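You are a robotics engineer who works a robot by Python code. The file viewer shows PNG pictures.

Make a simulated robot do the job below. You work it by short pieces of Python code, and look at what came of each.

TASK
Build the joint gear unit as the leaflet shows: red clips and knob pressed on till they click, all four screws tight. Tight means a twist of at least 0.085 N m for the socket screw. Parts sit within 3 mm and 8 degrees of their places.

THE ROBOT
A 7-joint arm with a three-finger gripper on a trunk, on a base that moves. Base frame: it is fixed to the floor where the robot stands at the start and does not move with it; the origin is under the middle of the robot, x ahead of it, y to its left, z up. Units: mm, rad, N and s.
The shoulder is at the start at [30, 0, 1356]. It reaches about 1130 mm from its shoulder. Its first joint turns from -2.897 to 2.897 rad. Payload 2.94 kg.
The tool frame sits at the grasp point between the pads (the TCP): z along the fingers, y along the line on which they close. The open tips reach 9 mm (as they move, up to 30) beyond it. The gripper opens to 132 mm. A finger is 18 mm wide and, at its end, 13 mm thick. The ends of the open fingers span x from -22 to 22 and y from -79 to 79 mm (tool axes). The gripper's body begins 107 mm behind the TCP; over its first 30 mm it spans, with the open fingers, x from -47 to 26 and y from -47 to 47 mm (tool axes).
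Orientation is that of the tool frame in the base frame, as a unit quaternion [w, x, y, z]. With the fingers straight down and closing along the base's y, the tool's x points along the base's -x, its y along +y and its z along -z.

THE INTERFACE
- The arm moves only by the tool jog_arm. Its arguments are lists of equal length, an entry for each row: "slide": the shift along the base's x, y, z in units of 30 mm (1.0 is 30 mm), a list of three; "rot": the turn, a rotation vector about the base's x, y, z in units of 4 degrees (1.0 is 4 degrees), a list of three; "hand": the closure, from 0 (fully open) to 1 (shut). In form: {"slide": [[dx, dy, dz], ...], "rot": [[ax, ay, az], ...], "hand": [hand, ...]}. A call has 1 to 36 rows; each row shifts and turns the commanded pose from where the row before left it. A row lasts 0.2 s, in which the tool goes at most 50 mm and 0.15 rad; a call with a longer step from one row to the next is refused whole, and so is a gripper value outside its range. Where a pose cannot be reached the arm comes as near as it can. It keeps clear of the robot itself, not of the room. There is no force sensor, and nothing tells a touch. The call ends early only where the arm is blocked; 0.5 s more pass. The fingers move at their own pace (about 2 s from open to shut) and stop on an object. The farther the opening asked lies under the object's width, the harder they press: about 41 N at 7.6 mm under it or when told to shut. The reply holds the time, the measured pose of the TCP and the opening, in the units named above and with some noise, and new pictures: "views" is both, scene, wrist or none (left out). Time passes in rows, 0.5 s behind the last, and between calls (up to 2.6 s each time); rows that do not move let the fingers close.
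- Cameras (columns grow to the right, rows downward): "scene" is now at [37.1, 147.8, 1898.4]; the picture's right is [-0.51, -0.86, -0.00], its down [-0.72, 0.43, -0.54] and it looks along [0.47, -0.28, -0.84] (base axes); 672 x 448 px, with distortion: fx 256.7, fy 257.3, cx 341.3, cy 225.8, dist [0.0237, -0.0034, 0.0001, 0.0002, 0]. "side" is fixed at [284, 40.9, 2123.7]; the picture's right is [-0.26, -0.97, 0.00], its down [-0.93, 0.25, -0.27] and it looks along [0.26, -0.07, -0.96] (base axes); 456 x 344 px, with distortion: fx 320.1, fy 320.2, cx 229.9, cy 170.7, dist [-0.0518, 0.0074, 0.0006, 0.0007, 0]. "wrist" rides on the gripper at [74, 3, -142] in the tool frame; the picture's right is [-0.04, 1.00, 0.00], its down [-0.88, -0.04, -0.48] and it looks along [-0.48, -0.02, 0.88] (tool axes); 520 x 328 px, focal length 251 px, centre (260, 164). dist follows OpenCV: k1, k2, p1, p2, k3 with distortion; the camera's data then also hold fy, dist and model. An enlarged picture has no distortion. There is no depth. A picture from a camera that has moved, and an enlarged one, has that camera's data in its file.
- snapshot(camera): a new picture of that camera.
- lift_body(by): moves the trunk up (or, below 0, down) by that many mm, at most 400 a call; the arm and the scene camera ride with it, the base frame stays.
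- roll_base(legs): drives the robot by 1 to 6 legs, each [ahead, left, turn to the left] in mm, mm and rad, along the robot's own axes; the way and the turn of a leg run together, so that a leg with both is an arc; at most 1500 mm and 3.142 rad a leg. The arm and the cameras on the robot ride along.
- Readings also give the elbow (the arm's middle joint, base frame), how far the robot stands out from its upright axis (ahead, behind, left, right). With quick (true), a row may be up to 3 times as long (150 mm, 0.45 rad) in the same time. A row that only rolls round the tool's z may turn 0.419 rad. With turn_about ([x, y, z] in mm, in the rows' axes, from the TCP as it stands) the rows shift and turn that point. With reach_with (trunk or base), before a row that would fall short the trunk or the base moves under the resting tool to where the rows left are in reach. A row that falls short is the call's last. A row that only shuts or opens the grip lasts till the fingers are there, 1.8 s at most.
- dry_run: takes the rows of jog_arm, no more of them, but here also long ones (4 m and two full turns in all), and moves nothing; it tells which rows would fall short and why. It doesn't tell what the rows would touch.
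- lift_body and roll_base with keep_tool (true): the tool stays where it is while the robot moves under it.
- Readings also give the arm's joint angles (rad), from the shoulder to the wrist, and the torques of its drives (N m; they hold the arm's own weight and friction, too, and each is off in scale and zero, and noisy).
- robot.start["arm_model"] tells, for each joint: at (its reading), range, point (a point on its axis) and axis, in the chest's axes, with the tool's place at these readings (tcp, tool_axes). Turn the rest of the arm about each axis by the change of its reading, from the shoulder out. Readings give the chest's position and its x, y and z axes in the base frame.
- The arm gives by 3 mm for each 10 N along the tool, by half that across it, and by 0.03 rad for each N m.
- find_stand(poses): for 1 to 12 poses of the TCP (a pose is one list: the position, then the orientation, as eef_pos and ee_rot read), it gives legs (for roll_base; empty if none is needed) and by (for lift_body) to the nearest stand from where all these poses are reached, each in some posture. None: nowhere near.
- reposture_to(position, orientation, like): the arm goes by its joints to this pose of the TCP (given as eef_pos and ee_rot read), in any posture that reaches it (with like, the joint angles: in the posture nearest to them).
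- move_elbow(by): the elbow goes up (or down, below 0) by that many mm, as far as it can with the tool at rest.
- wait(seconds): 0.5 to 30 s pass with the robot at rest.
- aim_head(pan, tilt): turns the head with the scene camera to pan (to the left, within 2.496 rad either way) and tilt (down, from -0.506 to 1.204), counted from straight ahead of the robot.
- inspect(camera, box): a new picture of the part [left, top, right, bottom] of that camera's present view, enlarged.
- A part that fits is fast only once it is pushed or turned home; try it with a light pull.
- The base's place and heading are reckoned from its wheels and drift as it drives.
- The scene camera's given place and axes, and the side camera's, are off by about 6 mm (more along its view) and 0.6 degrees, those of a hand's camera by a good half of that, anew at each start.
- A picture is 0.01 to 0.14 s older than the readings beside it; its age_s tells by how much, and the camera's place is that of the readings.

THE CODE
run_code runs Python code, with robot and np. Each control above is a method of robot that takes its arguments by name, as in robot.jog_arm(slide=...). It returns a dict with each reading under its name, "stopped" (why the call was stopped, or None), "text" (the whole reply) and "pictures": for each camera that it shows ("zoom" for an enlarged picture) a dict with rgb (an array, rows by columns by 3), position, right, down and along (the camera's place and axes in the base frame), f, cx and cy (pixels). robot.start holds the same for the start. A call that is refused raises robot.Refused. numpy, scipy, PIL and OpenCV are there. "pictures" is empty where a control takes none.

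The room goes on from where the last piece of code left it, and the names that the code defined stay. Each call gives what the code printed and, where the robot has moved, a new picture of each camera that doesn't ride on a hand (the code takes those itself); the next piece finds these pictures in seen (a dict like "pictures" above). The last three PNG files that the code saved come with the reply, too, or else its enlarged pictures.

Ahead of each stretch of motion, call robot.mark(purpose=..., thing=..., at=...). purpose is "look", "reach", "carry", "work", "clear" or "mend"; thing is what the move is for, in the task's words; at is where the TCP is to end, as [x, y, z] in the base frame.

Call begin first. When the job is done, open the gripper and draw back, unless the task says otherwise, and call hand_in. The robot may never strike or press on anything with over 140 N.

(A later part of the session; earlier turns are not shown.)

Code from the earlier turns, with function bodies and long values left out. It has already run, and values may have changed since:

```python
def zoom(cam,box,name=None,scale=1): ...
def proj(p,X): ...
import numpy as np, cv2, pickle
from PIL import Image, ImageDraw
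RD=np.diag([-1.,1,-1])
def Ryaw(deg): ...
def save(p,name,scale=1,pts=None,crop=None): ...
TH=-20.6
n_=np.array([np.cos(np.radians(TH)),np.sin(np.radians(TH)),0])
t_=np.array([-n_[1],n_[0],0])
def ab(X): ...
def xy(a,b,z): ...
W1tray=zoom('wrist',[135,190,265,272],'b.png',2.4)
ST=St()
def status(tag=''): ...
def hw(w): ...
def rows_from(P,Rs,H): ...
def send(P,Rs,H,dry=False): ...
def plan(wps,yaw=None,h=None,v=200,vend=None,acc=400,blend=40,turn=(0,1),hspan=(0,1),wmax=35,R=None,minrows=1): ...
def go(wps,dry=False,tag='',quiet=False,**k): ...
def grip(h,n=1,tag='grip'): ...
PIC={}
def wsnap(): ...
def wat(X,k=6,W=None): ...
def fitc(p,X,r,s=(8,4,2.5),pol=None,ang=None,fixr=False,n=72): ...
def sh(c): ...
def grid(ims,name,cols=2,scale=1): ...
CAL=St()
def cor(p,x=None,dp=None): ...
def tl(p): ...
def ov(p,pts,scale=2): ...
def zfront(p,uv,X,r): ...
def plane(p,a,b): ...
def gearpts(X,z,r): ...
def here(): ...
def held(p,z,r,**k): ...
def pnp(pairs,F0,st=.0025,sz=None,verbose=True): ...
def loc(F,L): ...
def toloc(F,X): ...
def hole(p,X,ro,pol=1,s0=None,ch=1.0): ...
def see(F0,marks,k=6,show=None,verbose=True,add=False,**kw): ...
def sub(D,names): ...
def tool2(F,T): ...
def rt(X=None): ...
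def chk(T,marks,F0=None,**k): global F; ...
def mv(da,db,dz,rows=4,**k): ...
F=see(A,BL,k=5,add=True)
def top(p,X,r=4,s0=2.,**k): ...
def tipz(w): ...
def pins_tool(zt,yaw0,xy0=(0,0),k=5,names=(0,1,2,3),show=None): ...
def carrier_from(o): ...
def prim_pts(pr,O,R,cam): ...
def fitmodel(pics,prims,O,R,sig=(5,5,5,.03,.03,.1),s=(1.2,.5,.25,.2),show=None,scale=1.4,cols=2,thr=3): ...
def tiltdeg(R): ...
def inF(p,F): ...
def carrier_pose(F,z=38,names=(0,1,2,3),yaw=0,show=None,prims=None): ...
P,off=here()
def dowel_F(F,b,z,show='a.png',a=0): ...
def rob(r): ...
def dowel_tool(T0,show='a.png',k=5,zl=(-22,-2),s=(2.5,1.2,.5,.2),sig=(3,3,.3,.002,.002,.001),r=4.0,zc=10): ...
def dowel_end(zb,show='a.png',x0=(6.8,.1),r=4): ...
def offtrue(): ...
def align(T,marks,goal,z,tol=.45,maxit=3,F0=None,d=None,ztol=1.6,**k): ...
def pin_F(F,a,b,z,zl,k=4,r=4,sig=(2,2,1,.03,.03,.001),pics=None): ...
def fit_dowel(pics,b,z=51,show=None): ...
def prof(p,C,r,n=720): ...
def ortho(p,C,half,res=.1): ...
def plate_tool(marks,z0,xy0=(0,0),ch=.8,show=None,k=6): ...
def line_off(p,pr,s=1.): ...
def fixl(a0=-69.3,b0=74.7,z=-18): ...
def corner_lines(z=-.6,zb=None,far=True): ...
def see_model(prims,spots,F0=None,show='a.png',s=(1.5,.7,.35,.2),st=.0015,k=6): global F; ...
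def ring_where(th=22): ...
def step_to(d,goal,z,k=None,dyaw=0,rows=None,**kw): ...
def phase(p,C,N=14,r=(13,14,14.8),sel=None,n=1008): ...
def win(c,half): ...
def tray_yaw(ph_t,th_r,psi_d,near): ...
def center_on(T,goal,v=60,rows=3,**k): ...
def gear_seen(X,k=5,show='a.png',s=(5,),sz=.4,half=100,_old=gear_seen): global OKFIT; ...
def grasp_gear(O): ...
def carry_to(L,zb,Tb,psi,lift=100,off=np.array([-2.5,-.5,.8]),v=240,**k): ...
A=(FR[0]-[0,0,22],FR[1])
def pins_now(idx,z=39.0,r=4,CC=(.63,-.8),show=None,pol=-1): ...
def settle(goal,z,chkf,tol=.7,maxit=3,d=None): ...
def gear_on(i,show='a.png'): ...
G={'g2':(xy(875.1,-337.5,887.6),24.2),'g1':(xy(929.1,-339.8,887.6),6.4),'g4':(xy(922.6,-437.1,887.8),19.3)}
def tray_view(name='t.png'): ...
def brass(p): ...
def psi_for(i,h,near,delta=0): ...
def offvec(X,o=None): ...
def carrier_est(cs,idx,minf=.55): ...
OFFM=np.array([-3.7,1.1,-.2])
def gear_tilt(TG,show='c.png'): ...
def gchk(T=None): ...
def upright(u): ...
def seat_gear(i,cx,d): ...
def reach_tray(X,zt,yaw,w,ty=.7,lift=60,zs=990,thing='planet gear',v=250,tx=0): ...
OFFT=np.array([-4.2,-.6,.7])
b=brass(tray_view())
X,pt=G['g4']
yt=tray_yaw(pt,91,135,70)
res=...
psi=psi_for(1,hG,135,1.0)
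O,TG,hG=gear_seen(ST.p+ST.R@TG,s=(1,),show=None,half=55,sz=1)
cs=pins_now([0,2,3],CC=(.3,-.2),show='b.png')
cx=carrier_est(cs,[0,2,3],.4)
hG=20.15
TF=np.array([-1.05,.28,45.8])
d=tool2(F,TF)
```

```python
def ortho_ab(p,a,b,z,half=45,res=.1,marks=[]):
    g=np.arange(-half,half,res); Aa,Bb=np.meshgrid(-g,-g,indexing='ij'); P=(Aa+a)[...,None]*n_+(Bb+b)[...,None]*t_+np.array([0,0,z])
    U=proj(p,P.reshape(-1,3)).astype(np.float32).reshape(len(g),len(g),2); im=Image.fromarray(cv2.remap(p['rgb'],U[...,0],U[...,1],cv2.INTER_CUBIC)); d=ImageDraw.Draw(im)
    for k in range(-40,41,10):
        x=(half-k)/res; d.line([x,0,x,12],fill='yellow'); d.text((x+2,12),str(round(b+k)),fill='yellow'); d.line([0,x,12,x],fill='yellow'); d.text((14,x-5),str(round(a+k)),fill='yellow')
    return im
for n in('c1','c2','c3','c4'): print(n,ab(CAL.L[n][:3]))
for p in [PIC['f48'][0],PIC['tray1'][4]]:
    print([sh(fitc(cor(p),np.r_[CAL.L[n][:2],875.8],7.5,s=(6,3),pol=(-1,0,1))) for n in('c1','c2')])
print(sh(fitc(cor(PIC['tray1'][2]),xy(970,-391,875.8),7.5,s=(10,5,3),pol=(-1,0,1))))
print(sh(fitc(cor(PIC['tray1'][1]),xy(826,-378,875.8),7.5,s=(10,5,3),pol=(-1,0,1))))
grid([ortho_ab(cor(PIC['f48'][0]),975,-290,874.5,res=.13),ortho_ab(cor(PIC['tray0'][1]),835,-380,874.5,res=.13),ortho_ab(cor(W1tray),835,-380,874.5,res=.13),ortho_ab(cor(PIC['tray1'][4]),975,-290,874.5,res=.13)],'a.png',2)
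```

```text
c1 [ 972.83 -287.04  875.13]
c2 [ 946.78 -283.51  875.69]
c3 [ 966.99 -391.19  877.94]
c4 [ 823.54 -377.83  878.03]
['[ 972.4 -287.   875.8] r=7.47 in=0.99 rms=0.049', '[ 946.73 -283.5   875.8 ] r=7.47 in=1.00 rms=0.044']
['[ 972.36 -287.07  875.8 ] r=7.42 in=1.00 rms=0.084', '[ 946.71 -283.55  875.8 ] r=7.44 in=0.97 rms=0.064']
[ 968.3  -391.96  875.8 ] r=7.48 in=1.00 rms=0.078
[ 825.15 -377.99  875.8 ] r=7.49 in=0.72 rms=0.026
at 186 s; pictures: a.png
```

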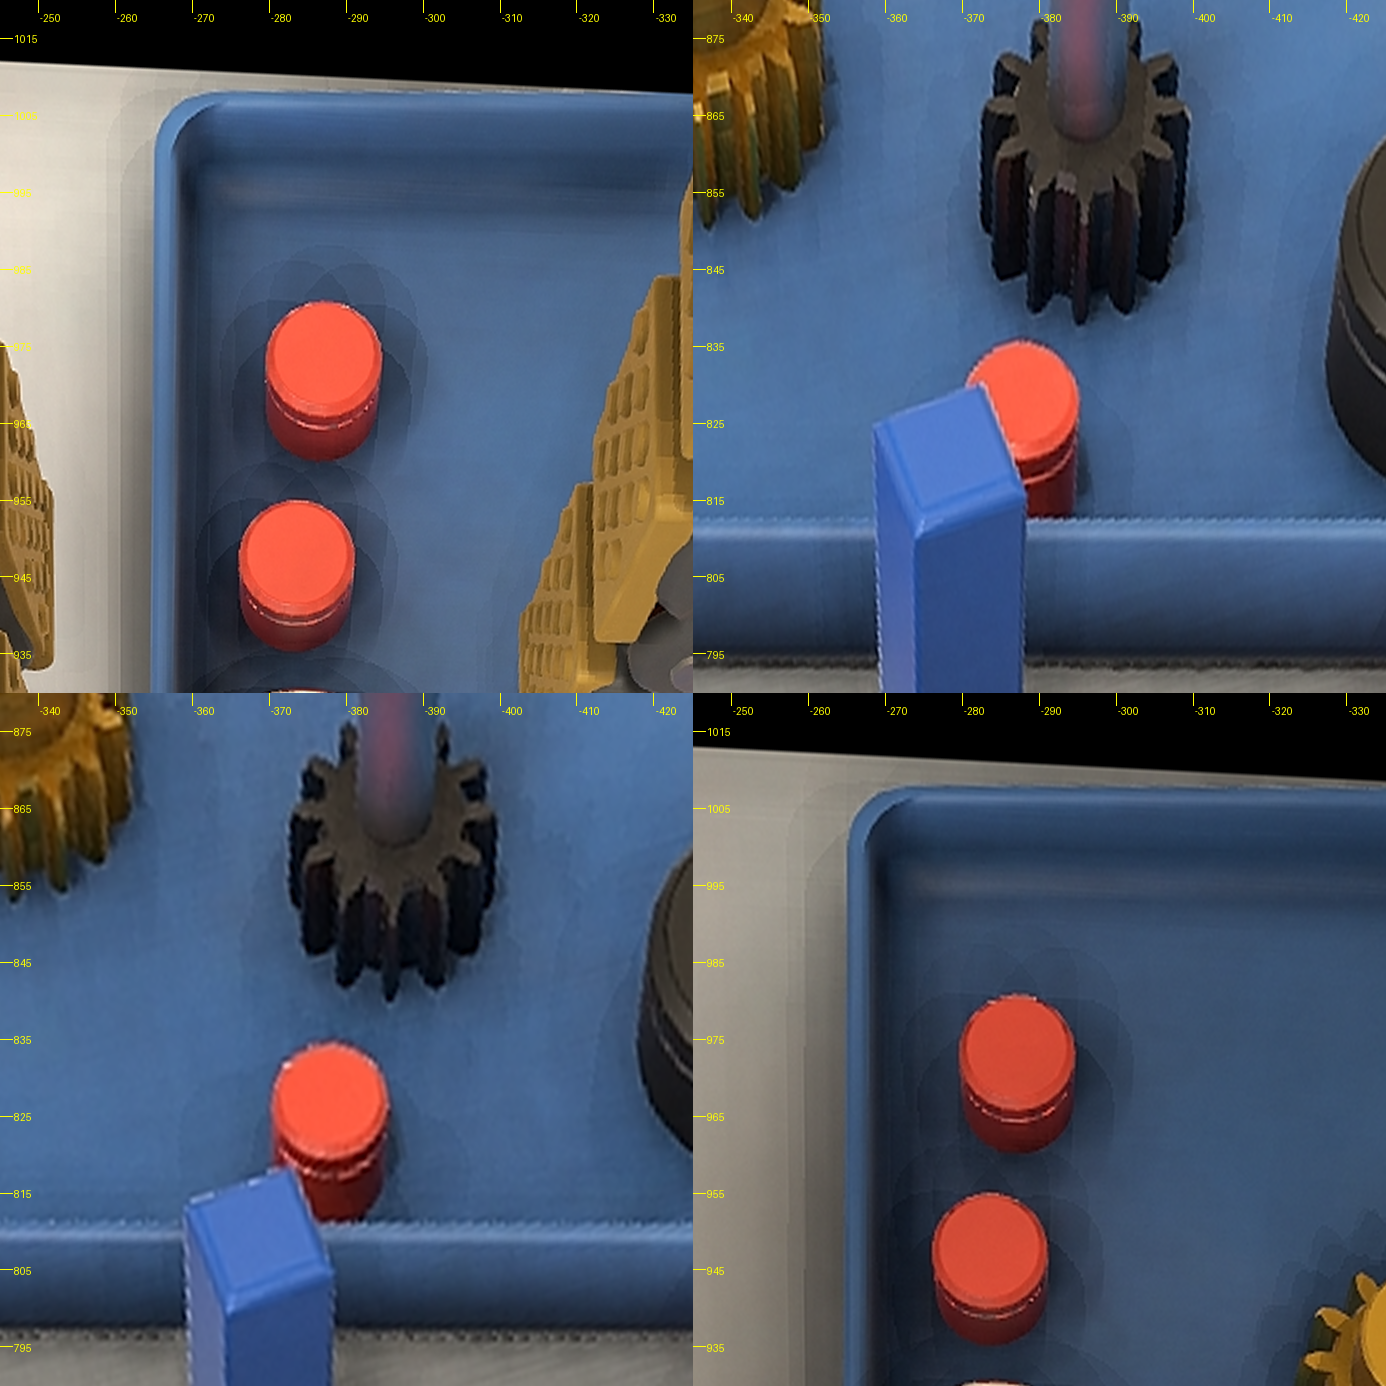

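```python
ps=robot.snapshot(camera='scene')['pictures']['scene']
pd=robot.snapshot(camera='side')['pictures']['side']
CL={'c1':(972.4,-287.0),'c2':(946.7,-283.5),'c3':(968.3,-392.0),'c4':(825.2,-378.0)}
for k,(a,b) in CL.items():
    X=xy(a-1,b-1.2,876); print(k,X.round(1),proj(ps,X),proj(pd,X))
save(ps,'s.png',2); save(pd,'d.png',2)
import dis,io
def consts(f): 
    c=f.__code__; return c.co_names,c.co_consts
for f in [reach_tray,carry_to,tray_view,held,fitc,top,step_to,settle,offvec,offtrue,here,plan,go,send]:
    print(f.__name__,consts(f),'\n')
```

```text
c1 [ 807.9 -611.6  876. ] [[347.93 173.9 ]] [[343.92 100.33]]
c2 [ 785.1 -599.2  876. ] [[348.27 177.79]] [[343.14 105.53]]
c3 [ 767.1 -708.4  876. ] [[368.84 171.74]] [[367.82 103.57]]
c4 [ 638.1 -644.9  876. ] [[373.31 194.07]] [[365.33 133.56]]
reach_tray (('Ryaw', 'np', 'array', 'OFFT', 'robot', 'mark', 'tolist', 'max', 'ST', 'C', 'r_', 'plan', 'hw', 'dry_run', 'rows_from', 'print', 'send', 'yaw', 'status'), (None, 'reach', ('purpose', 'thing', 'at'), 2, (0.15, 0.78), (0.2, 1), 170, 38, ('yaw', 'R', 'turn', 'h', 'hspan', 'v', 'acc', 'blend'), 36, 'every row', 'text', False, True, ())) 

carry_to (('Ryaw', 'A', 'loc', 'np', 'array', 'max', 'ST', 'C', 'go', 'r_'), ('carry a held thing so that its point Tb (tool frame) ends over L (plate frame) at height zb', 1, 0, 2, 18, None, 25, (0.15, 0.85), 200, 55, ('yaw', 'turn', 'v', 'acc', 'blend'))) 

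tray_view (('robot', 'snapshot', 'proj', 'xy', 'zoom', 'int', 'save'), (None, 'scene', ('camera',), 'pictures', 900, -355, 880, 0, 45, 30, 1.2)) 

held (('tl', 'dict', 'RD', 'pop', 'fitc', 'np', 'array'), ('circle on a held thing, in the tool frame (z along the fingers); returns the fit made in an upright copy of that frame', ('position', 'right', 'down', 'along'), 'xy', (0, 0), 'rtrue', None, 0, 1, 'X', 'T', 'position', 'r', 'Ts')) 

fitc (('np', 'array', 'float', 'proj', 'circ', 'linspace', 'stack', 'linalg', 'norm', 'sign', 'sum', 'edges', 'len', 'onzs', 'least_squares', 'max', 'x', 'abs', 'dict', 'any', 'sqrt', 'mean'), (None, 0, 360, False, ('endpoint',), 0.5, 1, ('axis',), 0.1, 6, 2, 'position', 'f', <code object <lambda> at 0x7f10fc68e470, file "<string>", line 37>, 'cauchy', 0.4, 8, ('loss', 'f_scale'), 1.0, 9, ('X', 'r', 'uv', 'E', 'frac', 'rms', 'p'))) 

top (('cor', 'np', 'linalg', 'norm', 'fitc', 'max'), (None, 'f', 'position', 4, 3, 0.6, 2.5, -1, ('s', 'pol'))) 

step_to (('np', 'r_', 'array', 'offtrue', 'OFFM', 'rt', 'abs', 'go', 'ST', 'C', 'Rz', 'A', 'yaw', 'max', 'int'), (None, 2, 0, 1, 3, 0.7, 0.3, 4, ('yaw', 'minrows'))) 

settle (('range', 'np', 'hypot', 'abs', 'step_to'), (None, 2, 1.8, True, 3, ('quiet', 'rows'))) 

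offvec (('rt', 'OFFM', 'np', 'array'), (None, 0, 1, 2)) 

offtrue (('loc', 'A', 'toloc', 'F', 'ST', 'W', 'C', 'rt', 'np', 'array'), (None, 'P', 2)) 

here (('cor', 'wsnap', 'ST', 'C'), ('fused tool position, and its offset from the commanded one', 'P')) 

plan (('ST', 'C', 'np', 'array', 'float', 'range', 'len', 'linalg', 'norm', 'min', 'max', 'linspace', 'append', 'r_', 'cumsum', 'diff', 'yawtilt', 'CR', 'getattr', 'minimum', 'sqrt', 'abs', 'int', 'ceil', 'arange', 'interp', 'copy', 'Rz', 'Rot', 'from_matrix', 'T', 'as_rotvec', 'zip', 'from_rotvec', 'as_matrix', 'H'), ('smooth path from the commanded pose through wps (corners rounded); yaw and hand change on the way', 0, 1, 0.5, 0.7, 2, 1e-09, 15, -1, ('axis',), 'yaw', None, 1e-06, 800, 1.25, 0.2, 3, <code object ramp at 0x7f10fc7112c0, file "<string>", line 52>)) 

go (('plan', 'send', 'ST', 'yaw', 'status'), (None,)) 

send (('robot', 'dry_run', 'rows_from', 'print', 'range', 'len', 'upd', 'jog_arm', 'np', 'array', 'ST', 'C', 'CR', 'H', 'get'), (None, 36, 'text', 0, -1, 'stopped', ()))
at 186 s; pictures: s.png, d.png
```

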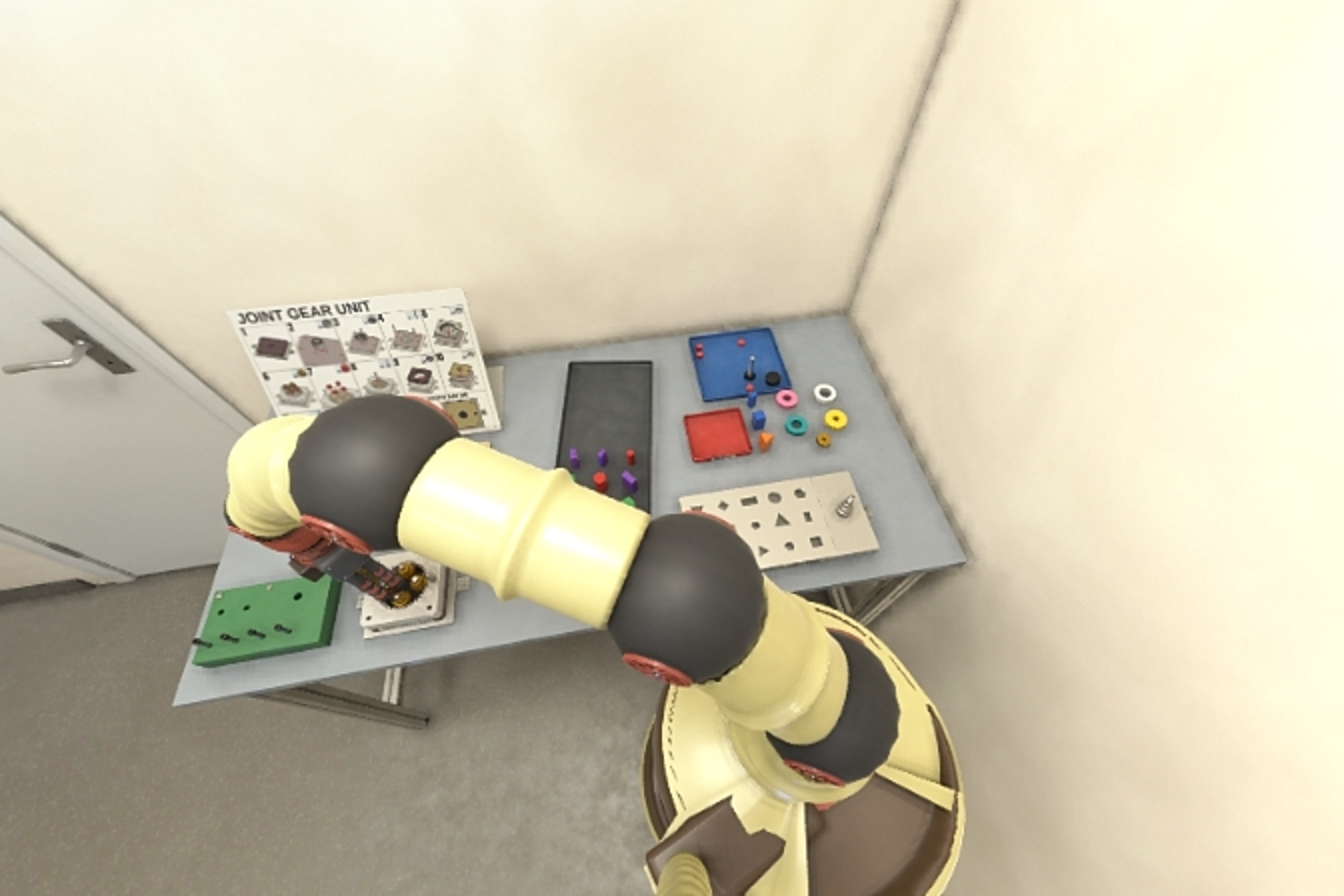

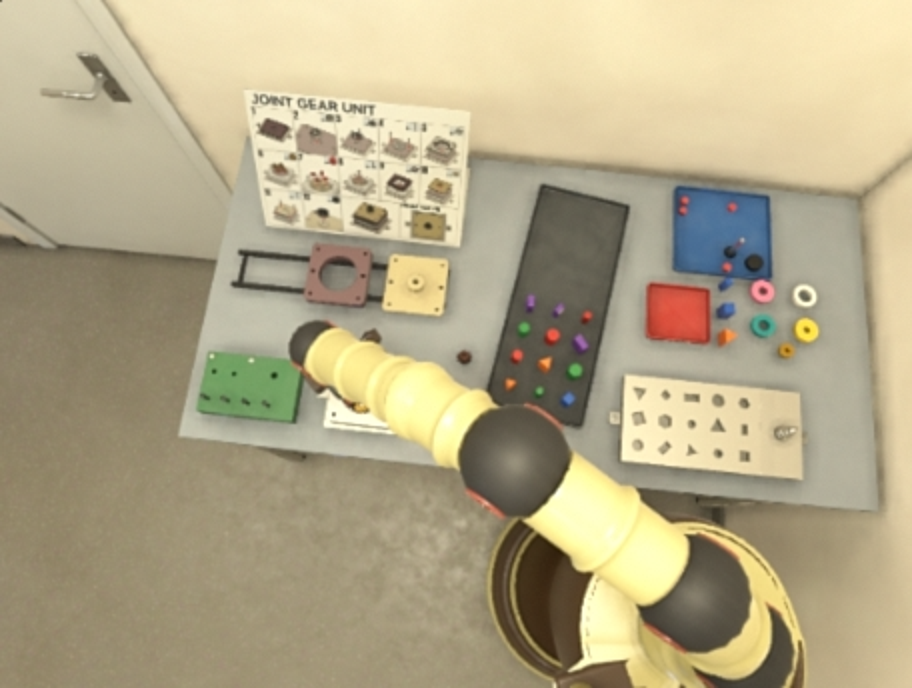

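```python
tray_view('t.png')
z1=zoom('side',[125,75,185,120],'l1.png',1.5)
z2=zoom('side',[175,75,235,120],'l2.png',1.5)
print(OFFT,OFFM,A, RD if 'RD' in globals() else None)
print(ST.H, hw(22.6),hw(60),[ (w,round(float(tipz(w)),1)) for w in (0,10,15,22,30,40,50,60,80,100,114,124,132)])
```

```text
[-4.2 -0.6  0.7] [-3.7  1.1 -0.2] (array([561.78, 150.88, 885.13]), np.float64(-20.758278408222893)) [[-1.  0.  0.]
 [ 0.  1.  0.]
 [ 0.  0. -1.]]
0.8257575757575757 0.8287878787878787 0.5454545454545454 [(0, 31.8), (10, 31.6), (15, 31.5), (22, 31.1), (30, 30.6), (40, 29.6), (50, 28.4), (60, 27.0), (80, 23.1), (100, 18.0), (114, 13.5), (124, 9.7), (132, 6.3)]
at 186 s; pictures: t.png, l1.png, l2.png
```

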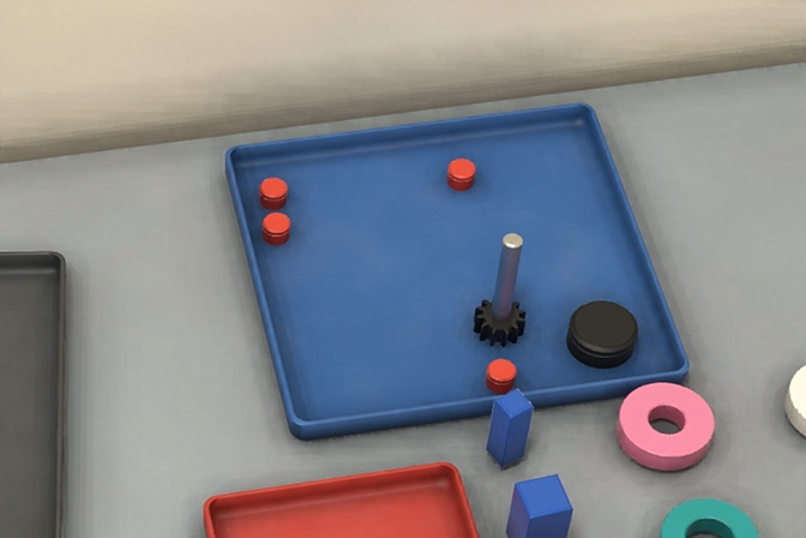

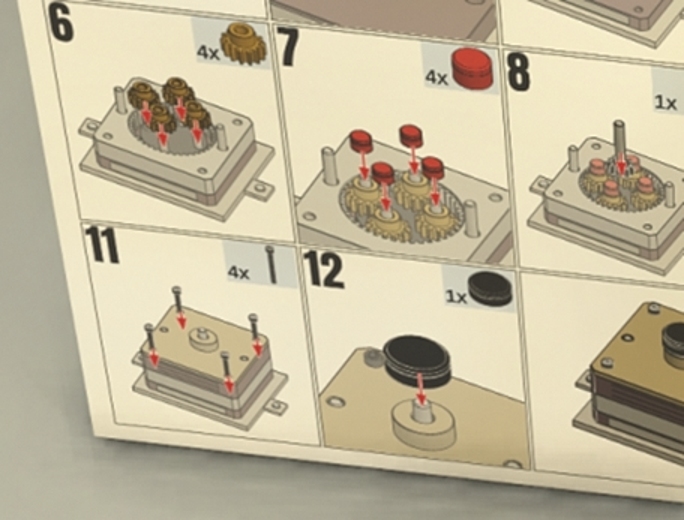

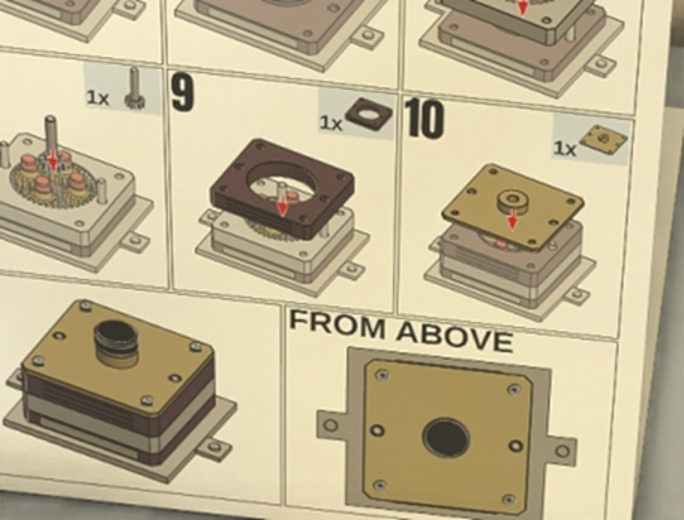

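```python
def reach2(X,zt,yaw,w,lift=60,zs=1000,thing='red clip',v=250,T=(0,0.6),off=None,turn=(0.15,0.78),hspan=(0.2,1),pre=None):
    R=Ryaw(yaw); off=OFFT if off is None else off
    G=np.array([X[0],X[1],zt])-R@np.array([T[0],T[1],0])
    robot.mark(purpose='reach',thing=thing,at=G.round(1).tolist())
    Cg=G-off
    w0=[np.r_[ST.C[:2],max(ST.C[2]+lift,zs)]] if pre is None else pre
    wps=w0+[np.r_[Cg[:2],max(zs,Cg[2]+40)],Cg]
    k=dict(yaw=yaw,h=hw(w),turn=turn,hspan=hspan,v=v,acc=300,blend=38)
    P,Rs,H=plan(wps,**k)
    rr=rows_from(P,Rs,H)
    print('rows',len(P), type(rr))
    return wps,k,rr
X3=xy(967.3,-393.2,0)
wps,k,rr=reach2(X3,920,TH+45 if abs(TH)>1 else np.degrees(TH)+45,30)
print(TH,k)
P,Rs,H=plan(wps,**k); print(np.array(P).round(0)[:12])
go(wps,dry=True,**k)
```

```text
Traceback (most recent call last):
  File "code99", line 14, in <module>
    wps,k,rr=reach2(X3,920,TH+45 if abs(TH)>1 else np.degrees(TH)+45,30)
             ~~~~~~^^^^^^^^^^^^^^^^^^^^^^^^^^^^^^^^^^^^^^^^^^^^^^^^^^^^^
  File "code99", line 9, in reach2
    P,Rs,H=plan(wps,**k)
    ^^^^^^
ValueError: too many values to unpack (expected 3)
at 186 s; pictures: none, as the robot has not moved
```

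```python
print(TH)
o=plan([ST.C+np.array([0,0,60])],yaw=100)
print(len(o),[type(x) for x in o], o[-1])
def dump(f):
    out=[]
    for ins in dis.get_instructions(f):
        if ins.opname in('RESUME','PUSH_NULL','CACHE','NOP','PRECALL','COPY_FREE_VARS','MAKE_CELL'): continue
        a=ins.argrepr
        s={'LOAD_FAST':'','LOAD_GLOBAL':'','LOAD_CONST':'','LOAD_ATTR':'.','STORE_FAST':'=>','BINARY_OP':'op','LOAD_FAST_LOAD_FAST':'','LOAD_DEREF':''}.get(ins.opname,ins.opname.lower()+':')
        out.append(s+a.replace(' + NULL','').replace('NULL|self + ','').replace(' + NULL|self','')+(str(ins.arg) if ins.opname in('CALL','BUILD_LIST','BUILD_TUPLE','CALL_KW') else '')+('\n' if ins.opname in('STORE_FAST','POP_TOP','STORE_ATTR','STORE_GLOBAL') else ''))
    print(f.__name__,':',' '.join(out),'\n')
for f in [go,reach_tray,carry_to,step_to,settle,offtrue,here,held,top,chk,gchk,tool2,cor,tl,wat,wsnap]: dump(f)
```

```text
-20.6
4 [<class 'list'>, <class 'list'>, <class 'list'>, <class 'numpy.float64'>] 100.0
go : plan wps build_tuple:1 build_map: k dict_merge: call_function_ex: unpack_sequence: store_fast_store_fast:P, Rs store_fast_store_fast:H, y send P, Rs H, dry call:4 =>r
 dry to_bool: pop_jump_if_true:to L1 y ST store_attr:yaw
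 quiet to_bool: pop_jump_if_true:to L1 status tag call:1 pop_top:
 r return_value: 

reach_tray : X Ryaw yaw call:1 np .array|self tx, ty zt build_list:3 call:1 op@ op- OFFT op- =>tgt
 robot .mark|self 'reach' thing, tgt OFFT op+ .tolist|self call:0 ('purpose', 'thing', 'at') call_kw:3 pop_top:
 max ST .C 2 binary_subscr: lift op+ zs call:2 =>z
 np .r_ ST .C None 2 binary_slice: z build_tuple:2 binary_subscr: np .r_ tgt None 2 binary_slice: zs build_tuple:2 binary_subscr: tgt build_list:3 =>wp
 plan wp, yaw Ryaw yaw call:1 (0.15, 0.78) hw w call:1 (0.2, 1) v 170 38 ('yaw', 'R', 'turn', 'h', 'hspan', 'v', 'acc', 'blend') call_kw:9 unpack_sequence: store_fast_store_fast:P, Rs =>H
 =>y
 robot .dry_run () build_map: rows_from P None 36 binary_slice: Rs None 36 binary_slice: H None 36 binary_slice: call:3 dict_merge: call_function_ex: =>r
 'every row' r 'text' binary_subscr: contains_op: pop_jump_if_false:to L1 print r 'text' binary_subscr: call:1 pop_top:
 return_const:False send P, Rs H call:3 pop_top:
 y ST store_attr:yaw
 status call:0 pop_top:
 return_const:True 

carry_to : Ryaw A 1 binary_subscr: psi op+ call:1 =>Rt
 loc A L 0 binary_subscr: L 1 binary_subscr: zb build_tuple:3 call:2 Rt np .array|self Tb call:1 op@ op- off op- =>tgt
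 max ST .C 2 binary_subscr: lift op+ tgt 2 binary_subscr: 18 op+ call:2 =>z
 go np .r_ ST .C None 2 binary_slice: z build_tuple:2 binary_subscr: np .r_ tgt None 2 binary_slice: max z, tgt 2 binary_subscr: 25 op+ call:2 build_tuple:2 binary_subscr: tgt build_list:3 build_tuple:1 A 1 binary_subscr: psi op+ (0.15, 0.85) v 200 55 ('yaw', 'turn', 'v', 'acc', 'blend') build_const_key_map: k dict_merge: call_function_ex: return_value: 

step_to : np .r_ np .array|self goal call:1 d None 2 binary_slice: op- z, d 2 binary_subscr: op- build_tuple:2 binary_subscr: =>e
 offtrue call:0 OFFM op- =>o
 rt call:0 unpack_sequence: store_fast_store_fast:er, et o 0 binary_subscr: er op* o 1 binary_subscr: et op* op+ 0 0 o 2 binary_subscr: build_list:3 op+ =>o
 k pop_jump_if_not_none:to L2 abs e 2 binary_subscr: call:1 3 compare_op:bool(>) pop_jump_if_false:to L1 0.7 jump_forward:to L3 0.3 jump_forward:to L3 k =>k
 go ST .C Rz A 1 binary_subscr: call:1 e op@ op+ k, o op* op+ build_list:1 build_tuple:1 ST .yaw dyaw op+ rows copy: to_bool: pop_jump_if_true:to L4 pop_top:
 max 4 int abs e 2 binary_subscr: call:1 2 op/ call:1 call:2 ('yaw', 'minrows') build_const_key_map: kw dict_merge: call_function_ex: pop_top:
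 return_const:None 

settle : range maxit call:1 get_iter: for_iter:to L3 =>i
 np .hypot d None 2 binary_slice: goal op- call_function_ex: tol compare_op:bool(<) pop_jump_if_false:to L2 abs d 2 binary_subscr: z op- call:1 1.8 compare_op:bool(<) pop_jump_if_false:to L2 pop_top:
 d return_value: step_to d, goal z True 3 ('quiet', 'rows') call_kw:5 pop_top:
 chkf call:0 unpack_sequence: store_fast_store_fast:d, y jump_backward:to L1 end_for: pop_top:
 d return_value: 

offtrue : loc A toloc F ST .W 'P' binary_subscr: call:2 call:2 ST .C op- =>o
 rt call:0 unpack_sequence: store_fast_store_fast:er, et np .array|self o, er op@ o, et op@ o 2 binary_subscr: build_list:3 call:1 return_value: 

here : cor wsnap call:0 call:1 store_fast_load_fast:W, W 'P' binary_subscr: W 'P' binary_subscr: ST .C op- build_tuple:2 return_value: 

held : tl p call:1 =>q
 dict q call:1 =>q
 ('position', 'right', 'down', 'along') get_iter: for_iter:to L2 =>key
 RD q, key binary_subscr: op@ q, key store_subscr: jump_backward:to L1 end_for: pop_top:
 k .pop|self 'xy' (0, 0) call:2 store_fast_load_fast:X0, k .pop|self 'rtrue' None call:2 =>rt
 fitc q RD np .array|self X0 0 binary_subscr: X0 1 binary_subscr: z build_list:3 call:1 op@ r build_tuple:3 build_map: k dict_merge: call_function_ex: =>c
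 c pop_jump_if_not_none:to L3 return_const:None RD c 'X' binary_subscr: op@ c 'T' store_subscr: rt to_bool: pop_jump_if_false:to L4 RD q 'position' binary_subscr: c 'X' binary_subscr: q 'position' binary_subscr: op- rt op* c 'r' binary_subscr: op/ op+ op@ c 'Ts' store_subscr: c return_value: 

top : cor p call:1 store_fast_load_fast:q, q 'f' binary_subscr: np .linalg .norm|self X, q 'position' binary_subscr: op- call:1 op/ =>sc
 fitc q, X r build_tuple:3 max 4 sc, s0 op* call:2 max 3 sc 0.6 op* call:2 2.5 build_tuple:3 -1 ('s', 'pol') build_const_key_map: k dict_merge: call_function_ex: return_value: 

chk : see F0 copy: to_bool: pop_jump_if_true:to L1 pop_top:
 A marks build_tuple:2 'verbose' False build_map: k dict_merge: call_function_ex: store_global:F
 tool2 F T call:2 =>d
 Rz F 1 binary_subscr: call:1 d op@ =>D
 rt call:0 unpack_sequence: store_fast_store_fast:er, et print 'part in plate frame' d ' radial %.2f tang %.2f' D, er op@ D, et op@ build_tuple:2 op% '| frame' ab F 0 binary_subscr: call:1 '%.2f' F 1 binary_subscr: op% '| P-C r,t,z %.2f %.2f %.2f' ST .W 'P' binary_subscr: ST .C op- er op@ ST .W 'P' binary_subscr: ST .C op- et op@ ST .W 'P' binary_subscr: ST .C op- 2 binary_subscr: build_tuple:3 op% call:7 pop_top:
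 save ST .W 'w.png' 1 call:3 pop_top:
 d return_value: 

gchk : chk T pop_jump_if_not_none:to L1 TF jump_forward:to L2 T R22 0.8 ('ch',) call_kw:3 =>d
 yawtilt ST .W 'Rt' binary_subscr: call:1 0 binary_subscr: F 1 binary_subscr: op- =>y
 print '   hand yaw to ring %.1f' y op% 'off' offtrue call:0 call:3 pop_top:
 d, y build_tuple:2 return_value: 

tool2 : toloc F ST .W 'P' binary_subscr: ST .W 'Rt' binary_subscr: np .array|self T float call:2 op@ op+ call:2 return_value: 

cor : p .get|self 'raw' p call:2 store_fast_load_fast:p, x pop_jump_if_not_none:to L1 CAL .x jump_forward:to L2 x =>x
 dp pop_jump_if_not_none:to L3 CAL .dp .get|self p .get|self 'rd' call:1 np .zeros|self 6 call:1 call:2 =>dp
 'tp' p contains_op: pop_jump_if_false:to L4 toolpose p call:1 p 'tp' store_subscr: p 'tp' binary_subscr: unpack_sequence: store_fast_store_fast:P, Rt P, dp None 3 binary_slice: op+ =>P
 Rot .from_rotvec|self dp 3 None binary_slice: call:1 .as_matrix|self call:0 Rt op@ =>Rt
 Rt Rot .from_rotvec|self x 3 None binary_slice: call:1 .as_matrix|self call:0 op@ HE_R op@ =>Rc
 dict p call:1 store_fast_load_fast:q, p q 'raw' store_subscr: P, Rt HE_t x None 3 binary_slice: op+ op@ op+ q 'position' store_subscr: Rc .T unpack_sequence: q 'right' store_subscr: q 'down' store_subscr: q 'along' store_subscr: P, q 'P' store_subscr: Rt, q 'Rt' store_subscr: q return_value: 

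tl : p .get|self 'raw' p call:2 =>p
 intool p Rot .from_rotvec|self CAL .x 3 None binary_slice: call:1 .as_matrix|self call:0 HE_R op@ HE_t CAL .x None 3 binary_slice: op+ call:3 store_fast_load_fast:q, p q 'raw' store_subscr: q return_value: 

wat : W copy: to_bool: pop_jump_if_true:to L1 pop_top:
 wsnap call:0 =>W
 proj W, X call:2 0 binary_subscr: unpack_sequence: store_fast_store_fast:u, v wz u, v k call:3 return_value: 

wsnap : robot .snapshot|self 'wrist' ('camera',) call_kw:1 'pictures' binary_subscr: 'wrist' binary_subscr: =>p
 len LOG call:1 1 op- p 'rd' store_subscr: p return_value:
at 186 s; pictures: none, as the robot has not moved
```

```python
X3=xy(967.3,-393.2,0)
ok=reach_tray(X3,921,TH+45,30,ty=0.6,lift=65,zs=1000,thing='red clip')
def clip_seen(X,k=6,name='a.png',z=875.2,s=(14,7,3)):
    p=cor(wat(np.r_[X[:2],z],k)); ST.W=p
    c=fitc(p,np.r_[X[:2],z],7.5,s=s,pol=(-1,0,1))
    T=p['Rt'].T@(c['X']-p['P'])
    print('clip ab',ab(c['X']).round(2),'r %.2f frac %.2f rms %.2f'%(c['r'],c['frac'],c['rms']),'tool',T.round(2),'P-C',(p['P']-ST.C).round(2))
    save(p,name,1,pts=c['uv'])
    return c,T,p
if ok:
    W=wsnap(); save(W,'w.png',2)
    c,T,p=clip_seen(X3)
```

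```text
t=192.9 p=[ 765.6 -708.1  924.5] err=[-5.95  0.24  4.2 ] yaw=24.35 (cmd 24.40) tilt=[-0.16  0.2 ] w=30.0 tq=[-0.97, -46.59, -28.31, -12.04, -0.04, 0.16, -0.3] q=[0.534, 1.271, 0.147, 0.538, -0.002, 1.178, -0.967] trunk=-320.0
clip ab [ 966.97 -391.38  875.2 ] r 7.51 frac 0.97 rms 0.02 tool [-2.2   0.74 48.92] P-C [-5.67  0.39  3.83]
Traceback (most recent call last):
  File "code101", line 12, in <module>
    c,T,p=clip_seen(X3)
          ~~~~~~~~~^^^^
  File "code101", line 8, in clip_seen
    save(p,name,1,pts=c['uv'])
    ~~~~^^^^^^^^^^^^^^^^^^^^^^
TypeError: cannot unpack non-iterable numpy.float64 object
at 193 s; pictures: scene, side, w.png
```

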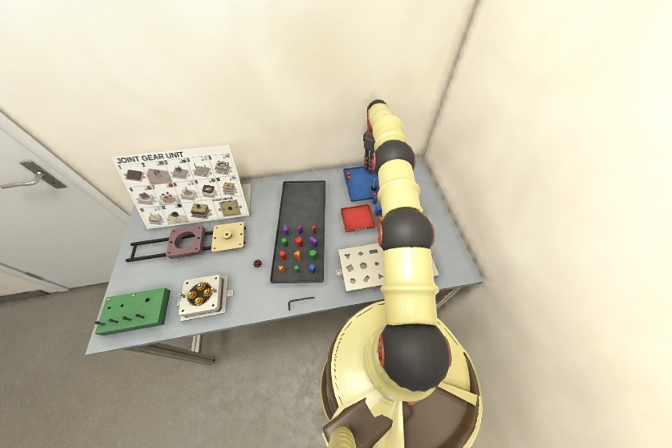

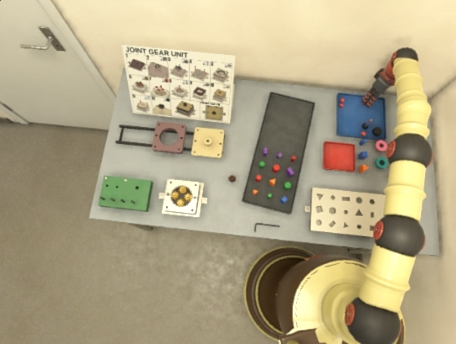

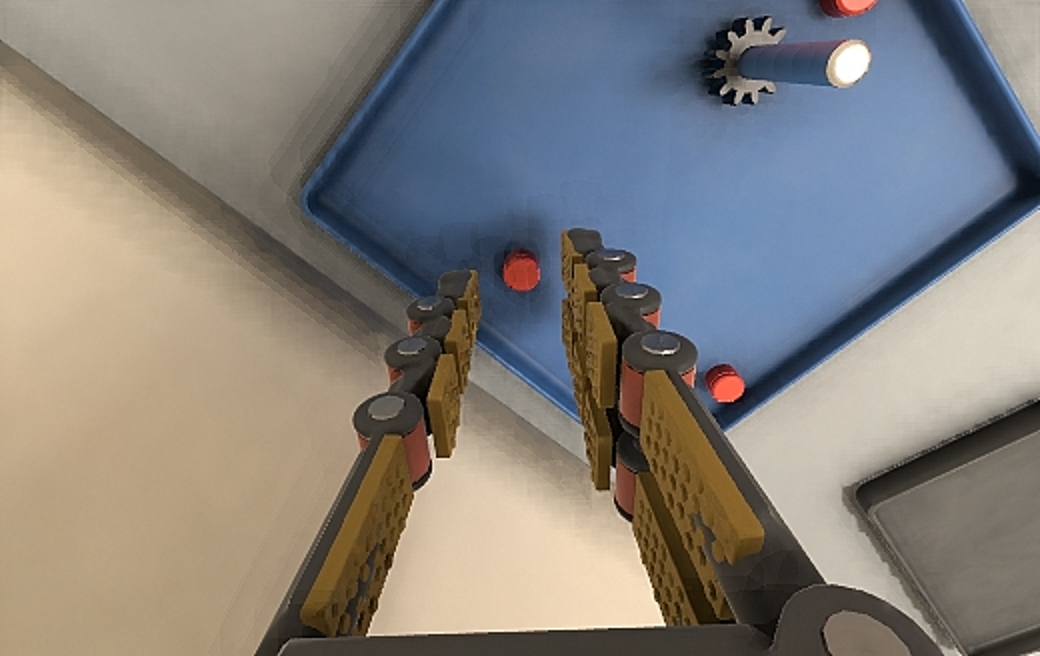

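```python
def clip_seen(X,k=6,name='a.png',z=875.2,s=(14,7,3),fixr=False):
    p=cor(wat(np.r_[X[:2],z],k)); ST.W=p
    c=fitc(p,np.r_[X[:2],z],7.5,s=s,pol=(-1,0,1),fixr=fixr)
    T=p['Rt'].T@(c['X']-p['P'])
    print('clip ab',ab(c['X']).round(2),'r %.2f frac %.2f rms %.2f'%(c['r'],c['frac'],c['rms']),'tool',T.round(2),'P-C',(p['P']-ST.C).round(2))
    if name: save(p,name,1,pts=[c['uv']])
    return c,T,p
for f in [save,ov,grid,ortho_ab,fitc]: dump(f)
```

```text
save : Image .fromarray isinstance p dict call:2 to_bool: pop_jump_if_false:to L1 p 'rgb' binary_subscr: jump_forward:to L2 p call:1 =>im
 scale 1 compare_op:bool(!=) pop_jump_if_false:to L3 im .resize|self int round im .width scale op* call:1 call:1 int round im .height scale op* call:1 call:1 build_tuple:2 Image .BICUBIC call:2 =>im
 pts pop_jump_if_none:to L8 ImageDraw .Draw im call:1 =>d
 pts get_iter: for_iter:to L7 unpack_sequence: store_fast_store_fast:P, c np .atleast_2d P call:1 get_iter: for_iter:to L6 unpack_sequence: store_fast_store_fast:u, v u 0.5 op+ scale op* 0.5 op- store_fast_load_fast:u, v 0.5 op+ scale op* 0.5 op- =>v
 d .ellipse|self u 0.8 op- v 0.8 op- u 0.8 op+ v 0.8 op+ build_list:4 c ('fill',) call_kw:2 pop_top:
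 jump_backward:to L5 end_for: pop_top:
 jump_backward:to L4 end_for: pop_top:
 crop to_bool: pop_jump_if_false:to L9 im .crop|self crop call:1 =>im
 im .save|self name call:1 pop_top:
 return_const:None 

ov : Image .fromarray|self p 'rgb' binary_subscr: call:1 =>im
 scale 1 compare_op:bool(!=) pop_jump_if_false:to L1 im .resize|self int round im .width scale op* call:1 call:1 int round im .height scale op* call:1 call:1 build_tuple:2 Image .BICUBIC call:2 =>im
 ImageDraw .Draw|self im call:1 =>d
 pts get_iter: for_iter:to L5 unpack_sequence: store_fast_store_fast:P, c np .atleast_2d|self P call:1 get_iter: for_iter:to L4 unpack_sequence: store_fast_store_fast:u, v u 0.5 op+ scale op* 0.5 op- store_fast_load_fast:u, v 0.5 op+ scale op* 0.5 op- =>v
 d .ellipse|self u 0.8 op- v 0.8 op- u 0.8 op+ v 0.8 op+ build_list:4 c ('fill',) call_kw:2 pop_top:
 jump_backward:to L3 end_for: pop_top:
 jump_backward:to L2 end_for: pop_top:
 im return_value: 

grid : ims get_iter: load_fast_and_clear:i swap: build_list:0 swap: get_iter: for_iter:to L5 =>i
 isinstance i dict call:2 to_bool: pop_jump_if_false:to L2 Image .fromarray|self i 'rgb' binary_subscr: call:1 jump_forward:to L4 isinstance i str call:2 to_bool: pop_jump_if_false:to L3 Image .open|self i call:1 jump_forward:to L4 i list_append: jump_backward:to L1 end_for: pop_top:
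 =>ims
 =>i
 max <code object <genexpr> at 0x7f10fdb2d130, file "<string>", line 45> make_function: ims get_iter: call:0 call:1 =>w
 max <code object <genexpr> at 0x7f10fc65ab30, file "<string>", line 45> make_function: ims get_iter: call:0 call:1 =>h
 len ims call:1 cols op+ 1 op- cols op// =>rws
 Image .new|self 'RGB' w, cols op* h, rws op* build_tuple:2 call:2 =>G
 enumerate ims call:1 get_iter: for_iter:to L7 unpack_sequence: store_fast_store_fast:k, i G .paste|self i, k cols op% w op* k, cols op// h op* build_tuple:2 call:2 pop_top:
 jump_backward:to L6 end_for: pop_top:
 scale 1 compare_op:bool(!=) pop_jump_if_false:to L8 G .resize|self int G .width scale op* call:1 int G .height scale op* call:1 build_tuple:2 Image .BICUBIC call:2 =>G
 G .save|self name call:1 pop_top:
 return_const:None swap: pop_top:
 swap: =>i
 reraise: 

ortho_ab : np .arange|self half unary_negative: half, res call:3 =>g
 np .meshgrid|self g unary_negative: g unary_negative: 'ij' ('indexing',) call_kw:3 unpack_sequence: store_fast_store_fast:Aa, Bb Aa, a op+ (Ellipsis, None) binary_subscr: n_ op* Bb, b op+ (Ellipsis, None) binary_subscr: t_ op* op+ np .array|self 0 0 z build_list:3 call:1 op+ =>P
 proj p, P .reshape|self -1 3 call:2 call:2 .astype|self np .float32 call:1 .reshape|self len g call:1 len g call:1 2 call:3 =>U
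 Image .fromarray|self cv2 .remap|self p 'rgb' binary_subscr: U (Ellipsis, 0) binary_subscr: U (Ellipsis, 1) binary_subscr: cv2 .INTER_CUBIC call:4 call:1 =>im
 ImageDraw .Draw|self im call:1 =>d
 range -40 41 10 call:3 get_iter: for_iter:to L2 =>k
 half, k op- res op/ store_fast_load_fast:x, d .line|self x 0 x 12 build_list:4 'yellow' ('fill',) call_kw:2 pop_top:
 d .text|self x 2 op+ 12 build_tuple:2 str round b, k op+ call:1 call:1 'yellow' ('fill',) call_kw:3 pop_top:
 d .line|self 0 x 12 x build_list:4 'yellow' ('fill',) call_kw:2 pop_top:
 d .text|self 14 x 5 op- build_tuple:2 str round a, k op+ call:1 call:1 'yellow' ('fill',) call_kw:3 pop_top:
 jump_backward:to L1 end_for: pop_top:
 im return_value: 

fitc : np .array|self X float call:2 =>X
 s get_iter: extended_arg: for_iter:to L6 =>si
 proj p circ X r n, ang call:4 call:2 =>U
 proj p circ X r n, ang pop_jump_if_not_none:to L2 np .linspace|self 0 360 n False ('endpoint',) call_kw:4 jump_forward:to L3 np .array|self ang call:1 0.5 op+ call:4 call:2 U op- =>Tn
 np .stack|self Tn None None build_slice: 1 build_tuple:2 binary_subscr: Tn None None build_slice: 0 build_tuple:2 binary_subscr: unary_negative: build_list:2 1 call:2 store_fast_load_fast:Nn, Nn np .linalg .norm|self Nn 1 ('axis',) call_kw:2 None None build_slice: None build_tuple:2 binary_subscr: op/= =>Nn
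 Nn np .sign|self proj p circ X r 0.1 op+ n, ang call:4 call:2 U op- Nn op* .sum|self 1 call:1 call:1 None None build_slice: None build_tuple:2 binary_subscr: op*= =>Nn
 edges p, U Nn, si pol call:5 unpack_sequence: store_fast_store_fast:E, ok E, ok binary_subscr: =>E
 len E call:1 6 compare_op:bool(<) pop_jump_if_false:to L4 pop_top:
 return_const:None onzs p, E X 2 binary_subscr: call:3 None None build_slice: None 2 build_slice: build_tuple:2 binary_subscr: store_deref:G np .linalg .norm|self X, p 'position' binary_subscr: op- call:1 p 'f' binary_subscr: op/ =>px
 G fixr r build_tuple:3 <code object <lambda> at 0x7f10fc68e470, file "<string>", line 37> make_function: set_function_attribute:closure =>f
 least_squares f, X 0 binary_subscr: X 1 binary_subscr: r build_list:3 'cauchy' px max 0.4 si 8 op/ call:2 op* ('loss', 'f_scale') call_kw:4 =>o
 o .x None 2 binary_slice: X None 2 store_slice: fixr to_bool: pop_jump_if_true:to L5 o .x 2 binary_subscr: store_deref:r f o .x call:1 =>e
 np .abs|self e call:1 px 1.0 op* compare_op:< =>inl
 extended_arg: jump_backward:to L1 end_for: pop_top:
 dict X r proj p, X call:2 0 binary_subscr: load_fast_check:E load_fast_check:inl binary_subscr: inl .sum|self call:0 len load_fast_check:U call:1 op/ inl .any|self call:0 to_bool: pop_jump_if_false:to L7 np .sqrt|self load_fast_check:e inl binary_subscr: 2 op** .mean|self call:0 call:1 p ('X', 'r', 'uv', 'E', 'frac', 'rms', 'p') call_kw:7 return_value: 9 p ('X', 'r', 'uv', 'E', 'frac', 'rms', 'p') call_kw:7 return_value:
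at 193 s; pictures: none, as the robot has not moved
```

```python
def clip_seen(X,k=6,name='a.png',z=875.2,s=(14,7,3),fixr=False):
    p=cor(wat(np.r_[X[:2],z],k)); ST.W=p
    c=fitc(p,np.r_[X[:2],z],7.5,s=s,pol=(-1,0,1),fixr=fixr)
    T=p['Rt'].T@(c['X']-p['P'])
    print('clip ab',ab(c['X']).round(2),'r %.2f frac %.2f rms %.2f'%(c['r'],c['frac'],c['rms']),'tool',T.round(2),'P-C',(p['P']-ST.C).round(2))
    if name: save(p,name,1,pts=[(c['E'],'lime')])
    return c,T,p
c3,T3,p3=clip_seen(xy(967,-391.4,0),name='a.png')
c2,T2,p2=clip_seen(xy(946,-284,0),name='b.png')
pw=cor(wat(xy(940,-275,872),4))
im=ortho_ab(pw,945,-285,874.0,half=45,res=0.1)
psun=cor(wat(xy(860,-387,878),5))
grid(['a.png','b.png'],'g.png',2,1)
im.save('o.png'); save(psun,'sun.png',1.3)
```

```text
clip ab [ 966.97 -391.38  875.2 ] r 7.51 frac 0.99 rms 0.03 tool [-2.21  0.74 48.92] P-C [-5.67  0.39  3.83]
clip ab [ 945.15 -282.83  875.2 ] r 7.48 frac 0.99 rms 0.04 tool [-63.36  93.05  48.4 ] P-C [-5.67  0.39  3.83]
at 193 s; pictures: g.png, o.png, sun.png
```

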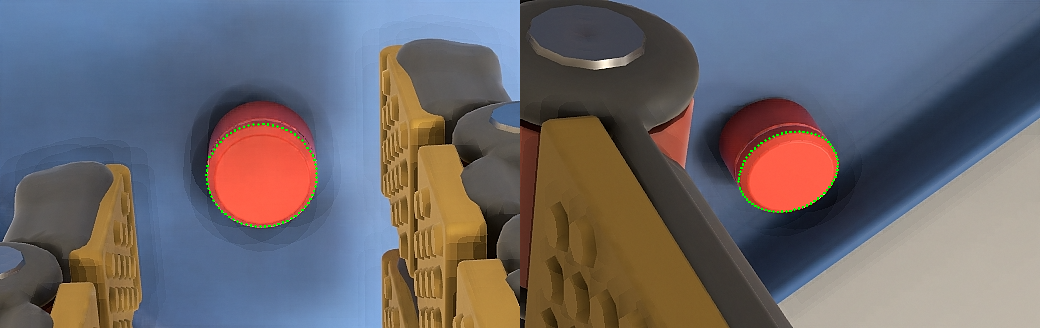

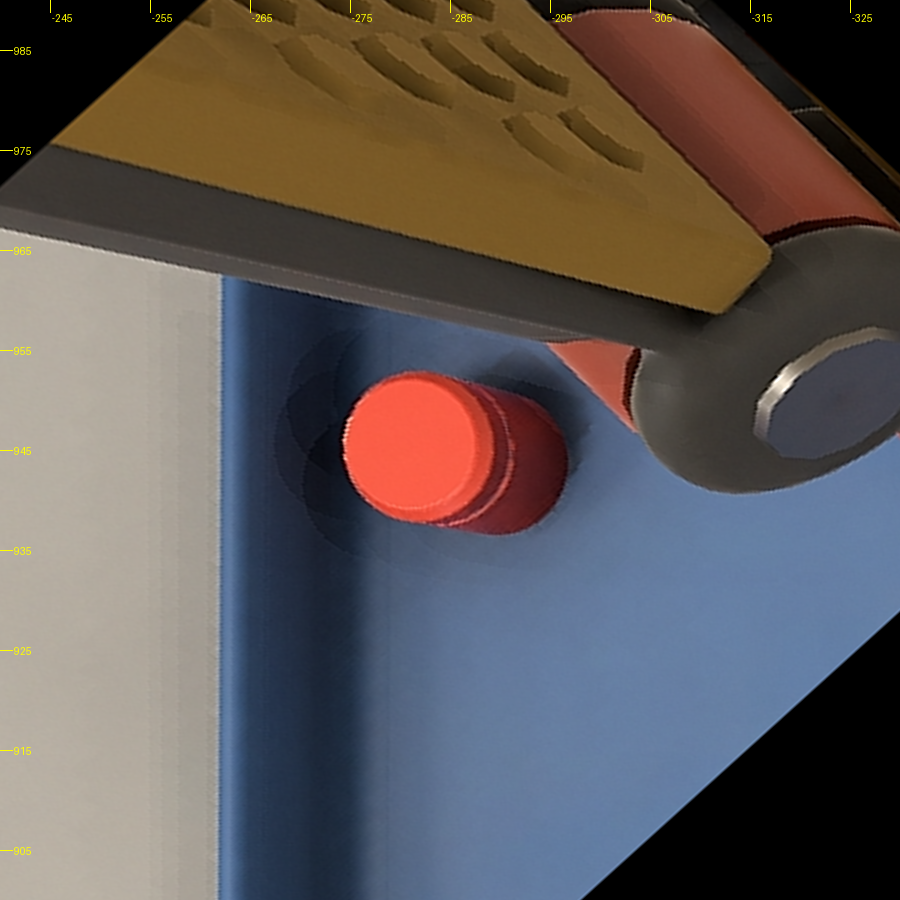

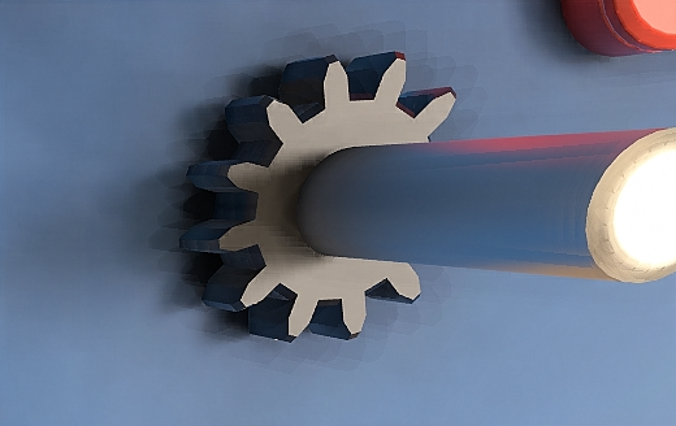

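```python
def down_to(T,goal,rows=6,extra=(0,0,0),**k):
    R=ST.CR
    d=R@(np.array(T)-np.array(goal))+np.array(extra)
    go([ST.C+d],minrows=rows,v=70,**k)
robot.mark(purpose='reach',thing='red clip',at=np.r_[c3['X'][:2],899].round(1).tolist())
down_to(T3,(0,0.6,24.3))
c,T,p=clip_seen(c3['X'])
```

```text
t=194.5 p=[ 768.2 -710.3  898.4] err=[-5.3  -3.    2.72] yaw=24.35 (cmd 24.40) tilt=[-0.05  0.22] w=30.0 tq=[-0.94, -46.79, -28.31, -12.87, 0.0, 0.09, -0.3] q=[0.532, 1.332, 0.129, 0.499, -0.002, 1.175, -0.965] trunk=-320.0
clip ab [ 966.8  -393.13  875.2 ] r 7.49 frac 1.00 rms 0.02 tool [ 0.43  2.07 23.07] P-C [-5.55 -2.5   2.59]
at 194 s; pictures: scene, side, a.png
```

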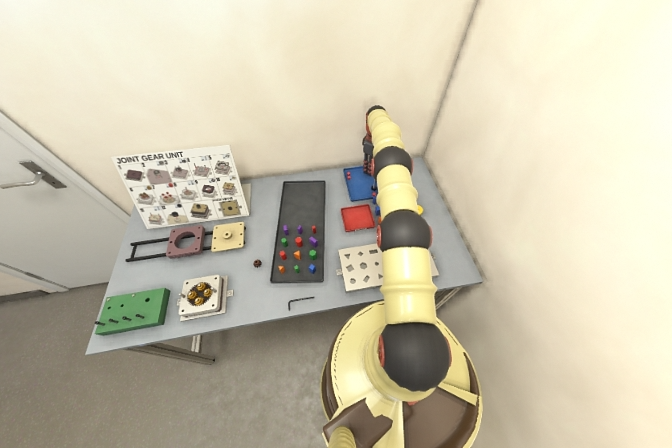

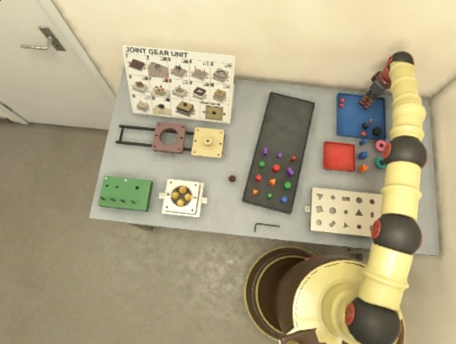

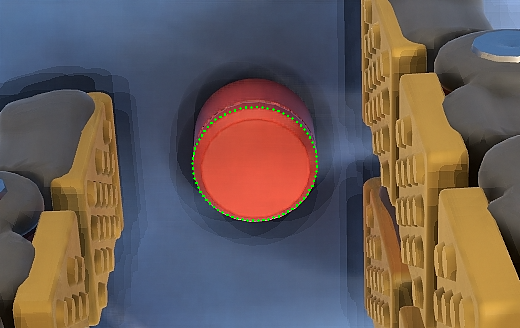

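```python
grip(hw(6))
def clip_held(z=23.0,name='a.png',xy0=(0,0.6)):
    W=wsnap(); q=cor(W)
    X=q['P']+q['Rt']@np.array([xy0[0],xy0[1],z])
    p=wat(X,6,W)
    c=held(p,z,7.5,xy=xy0,rtrue=7.5,s=(12,6,3),pol=(-1,0,1))
    print('held T',c['T'].round(2),'scaled',c['Ts'].round(2),'r %.2f frac %.2f rms %.2f'%(c['r'],c['frac'],c['rms']))
    save(p,name,1.5,pts=[(c['E'],'lime')])
    return c
c=clip_held()
```

```text
grip t=195.9 p=[ 769.3 -709.8  897.7] err=[-4.2  -2.5   2.02] yaw=24.24 (cmd 24.40) tilt=[0.06 0.25] w=13.2 tq=[-0.55, -47.49, -28.13, -12.41, 0.09, 0.08, -0.25] q=[0.532, 1.346, 0.12, 0.489, -0.002, 1.187, -0.965] trunk=-320.0
held T [-0.02  0.55 23.  ] scaled [-0.37  0.53 23.76] r 7.47 frac 0.38 rms 0.06
at 196 s; pictures: scene, side, a.png
```

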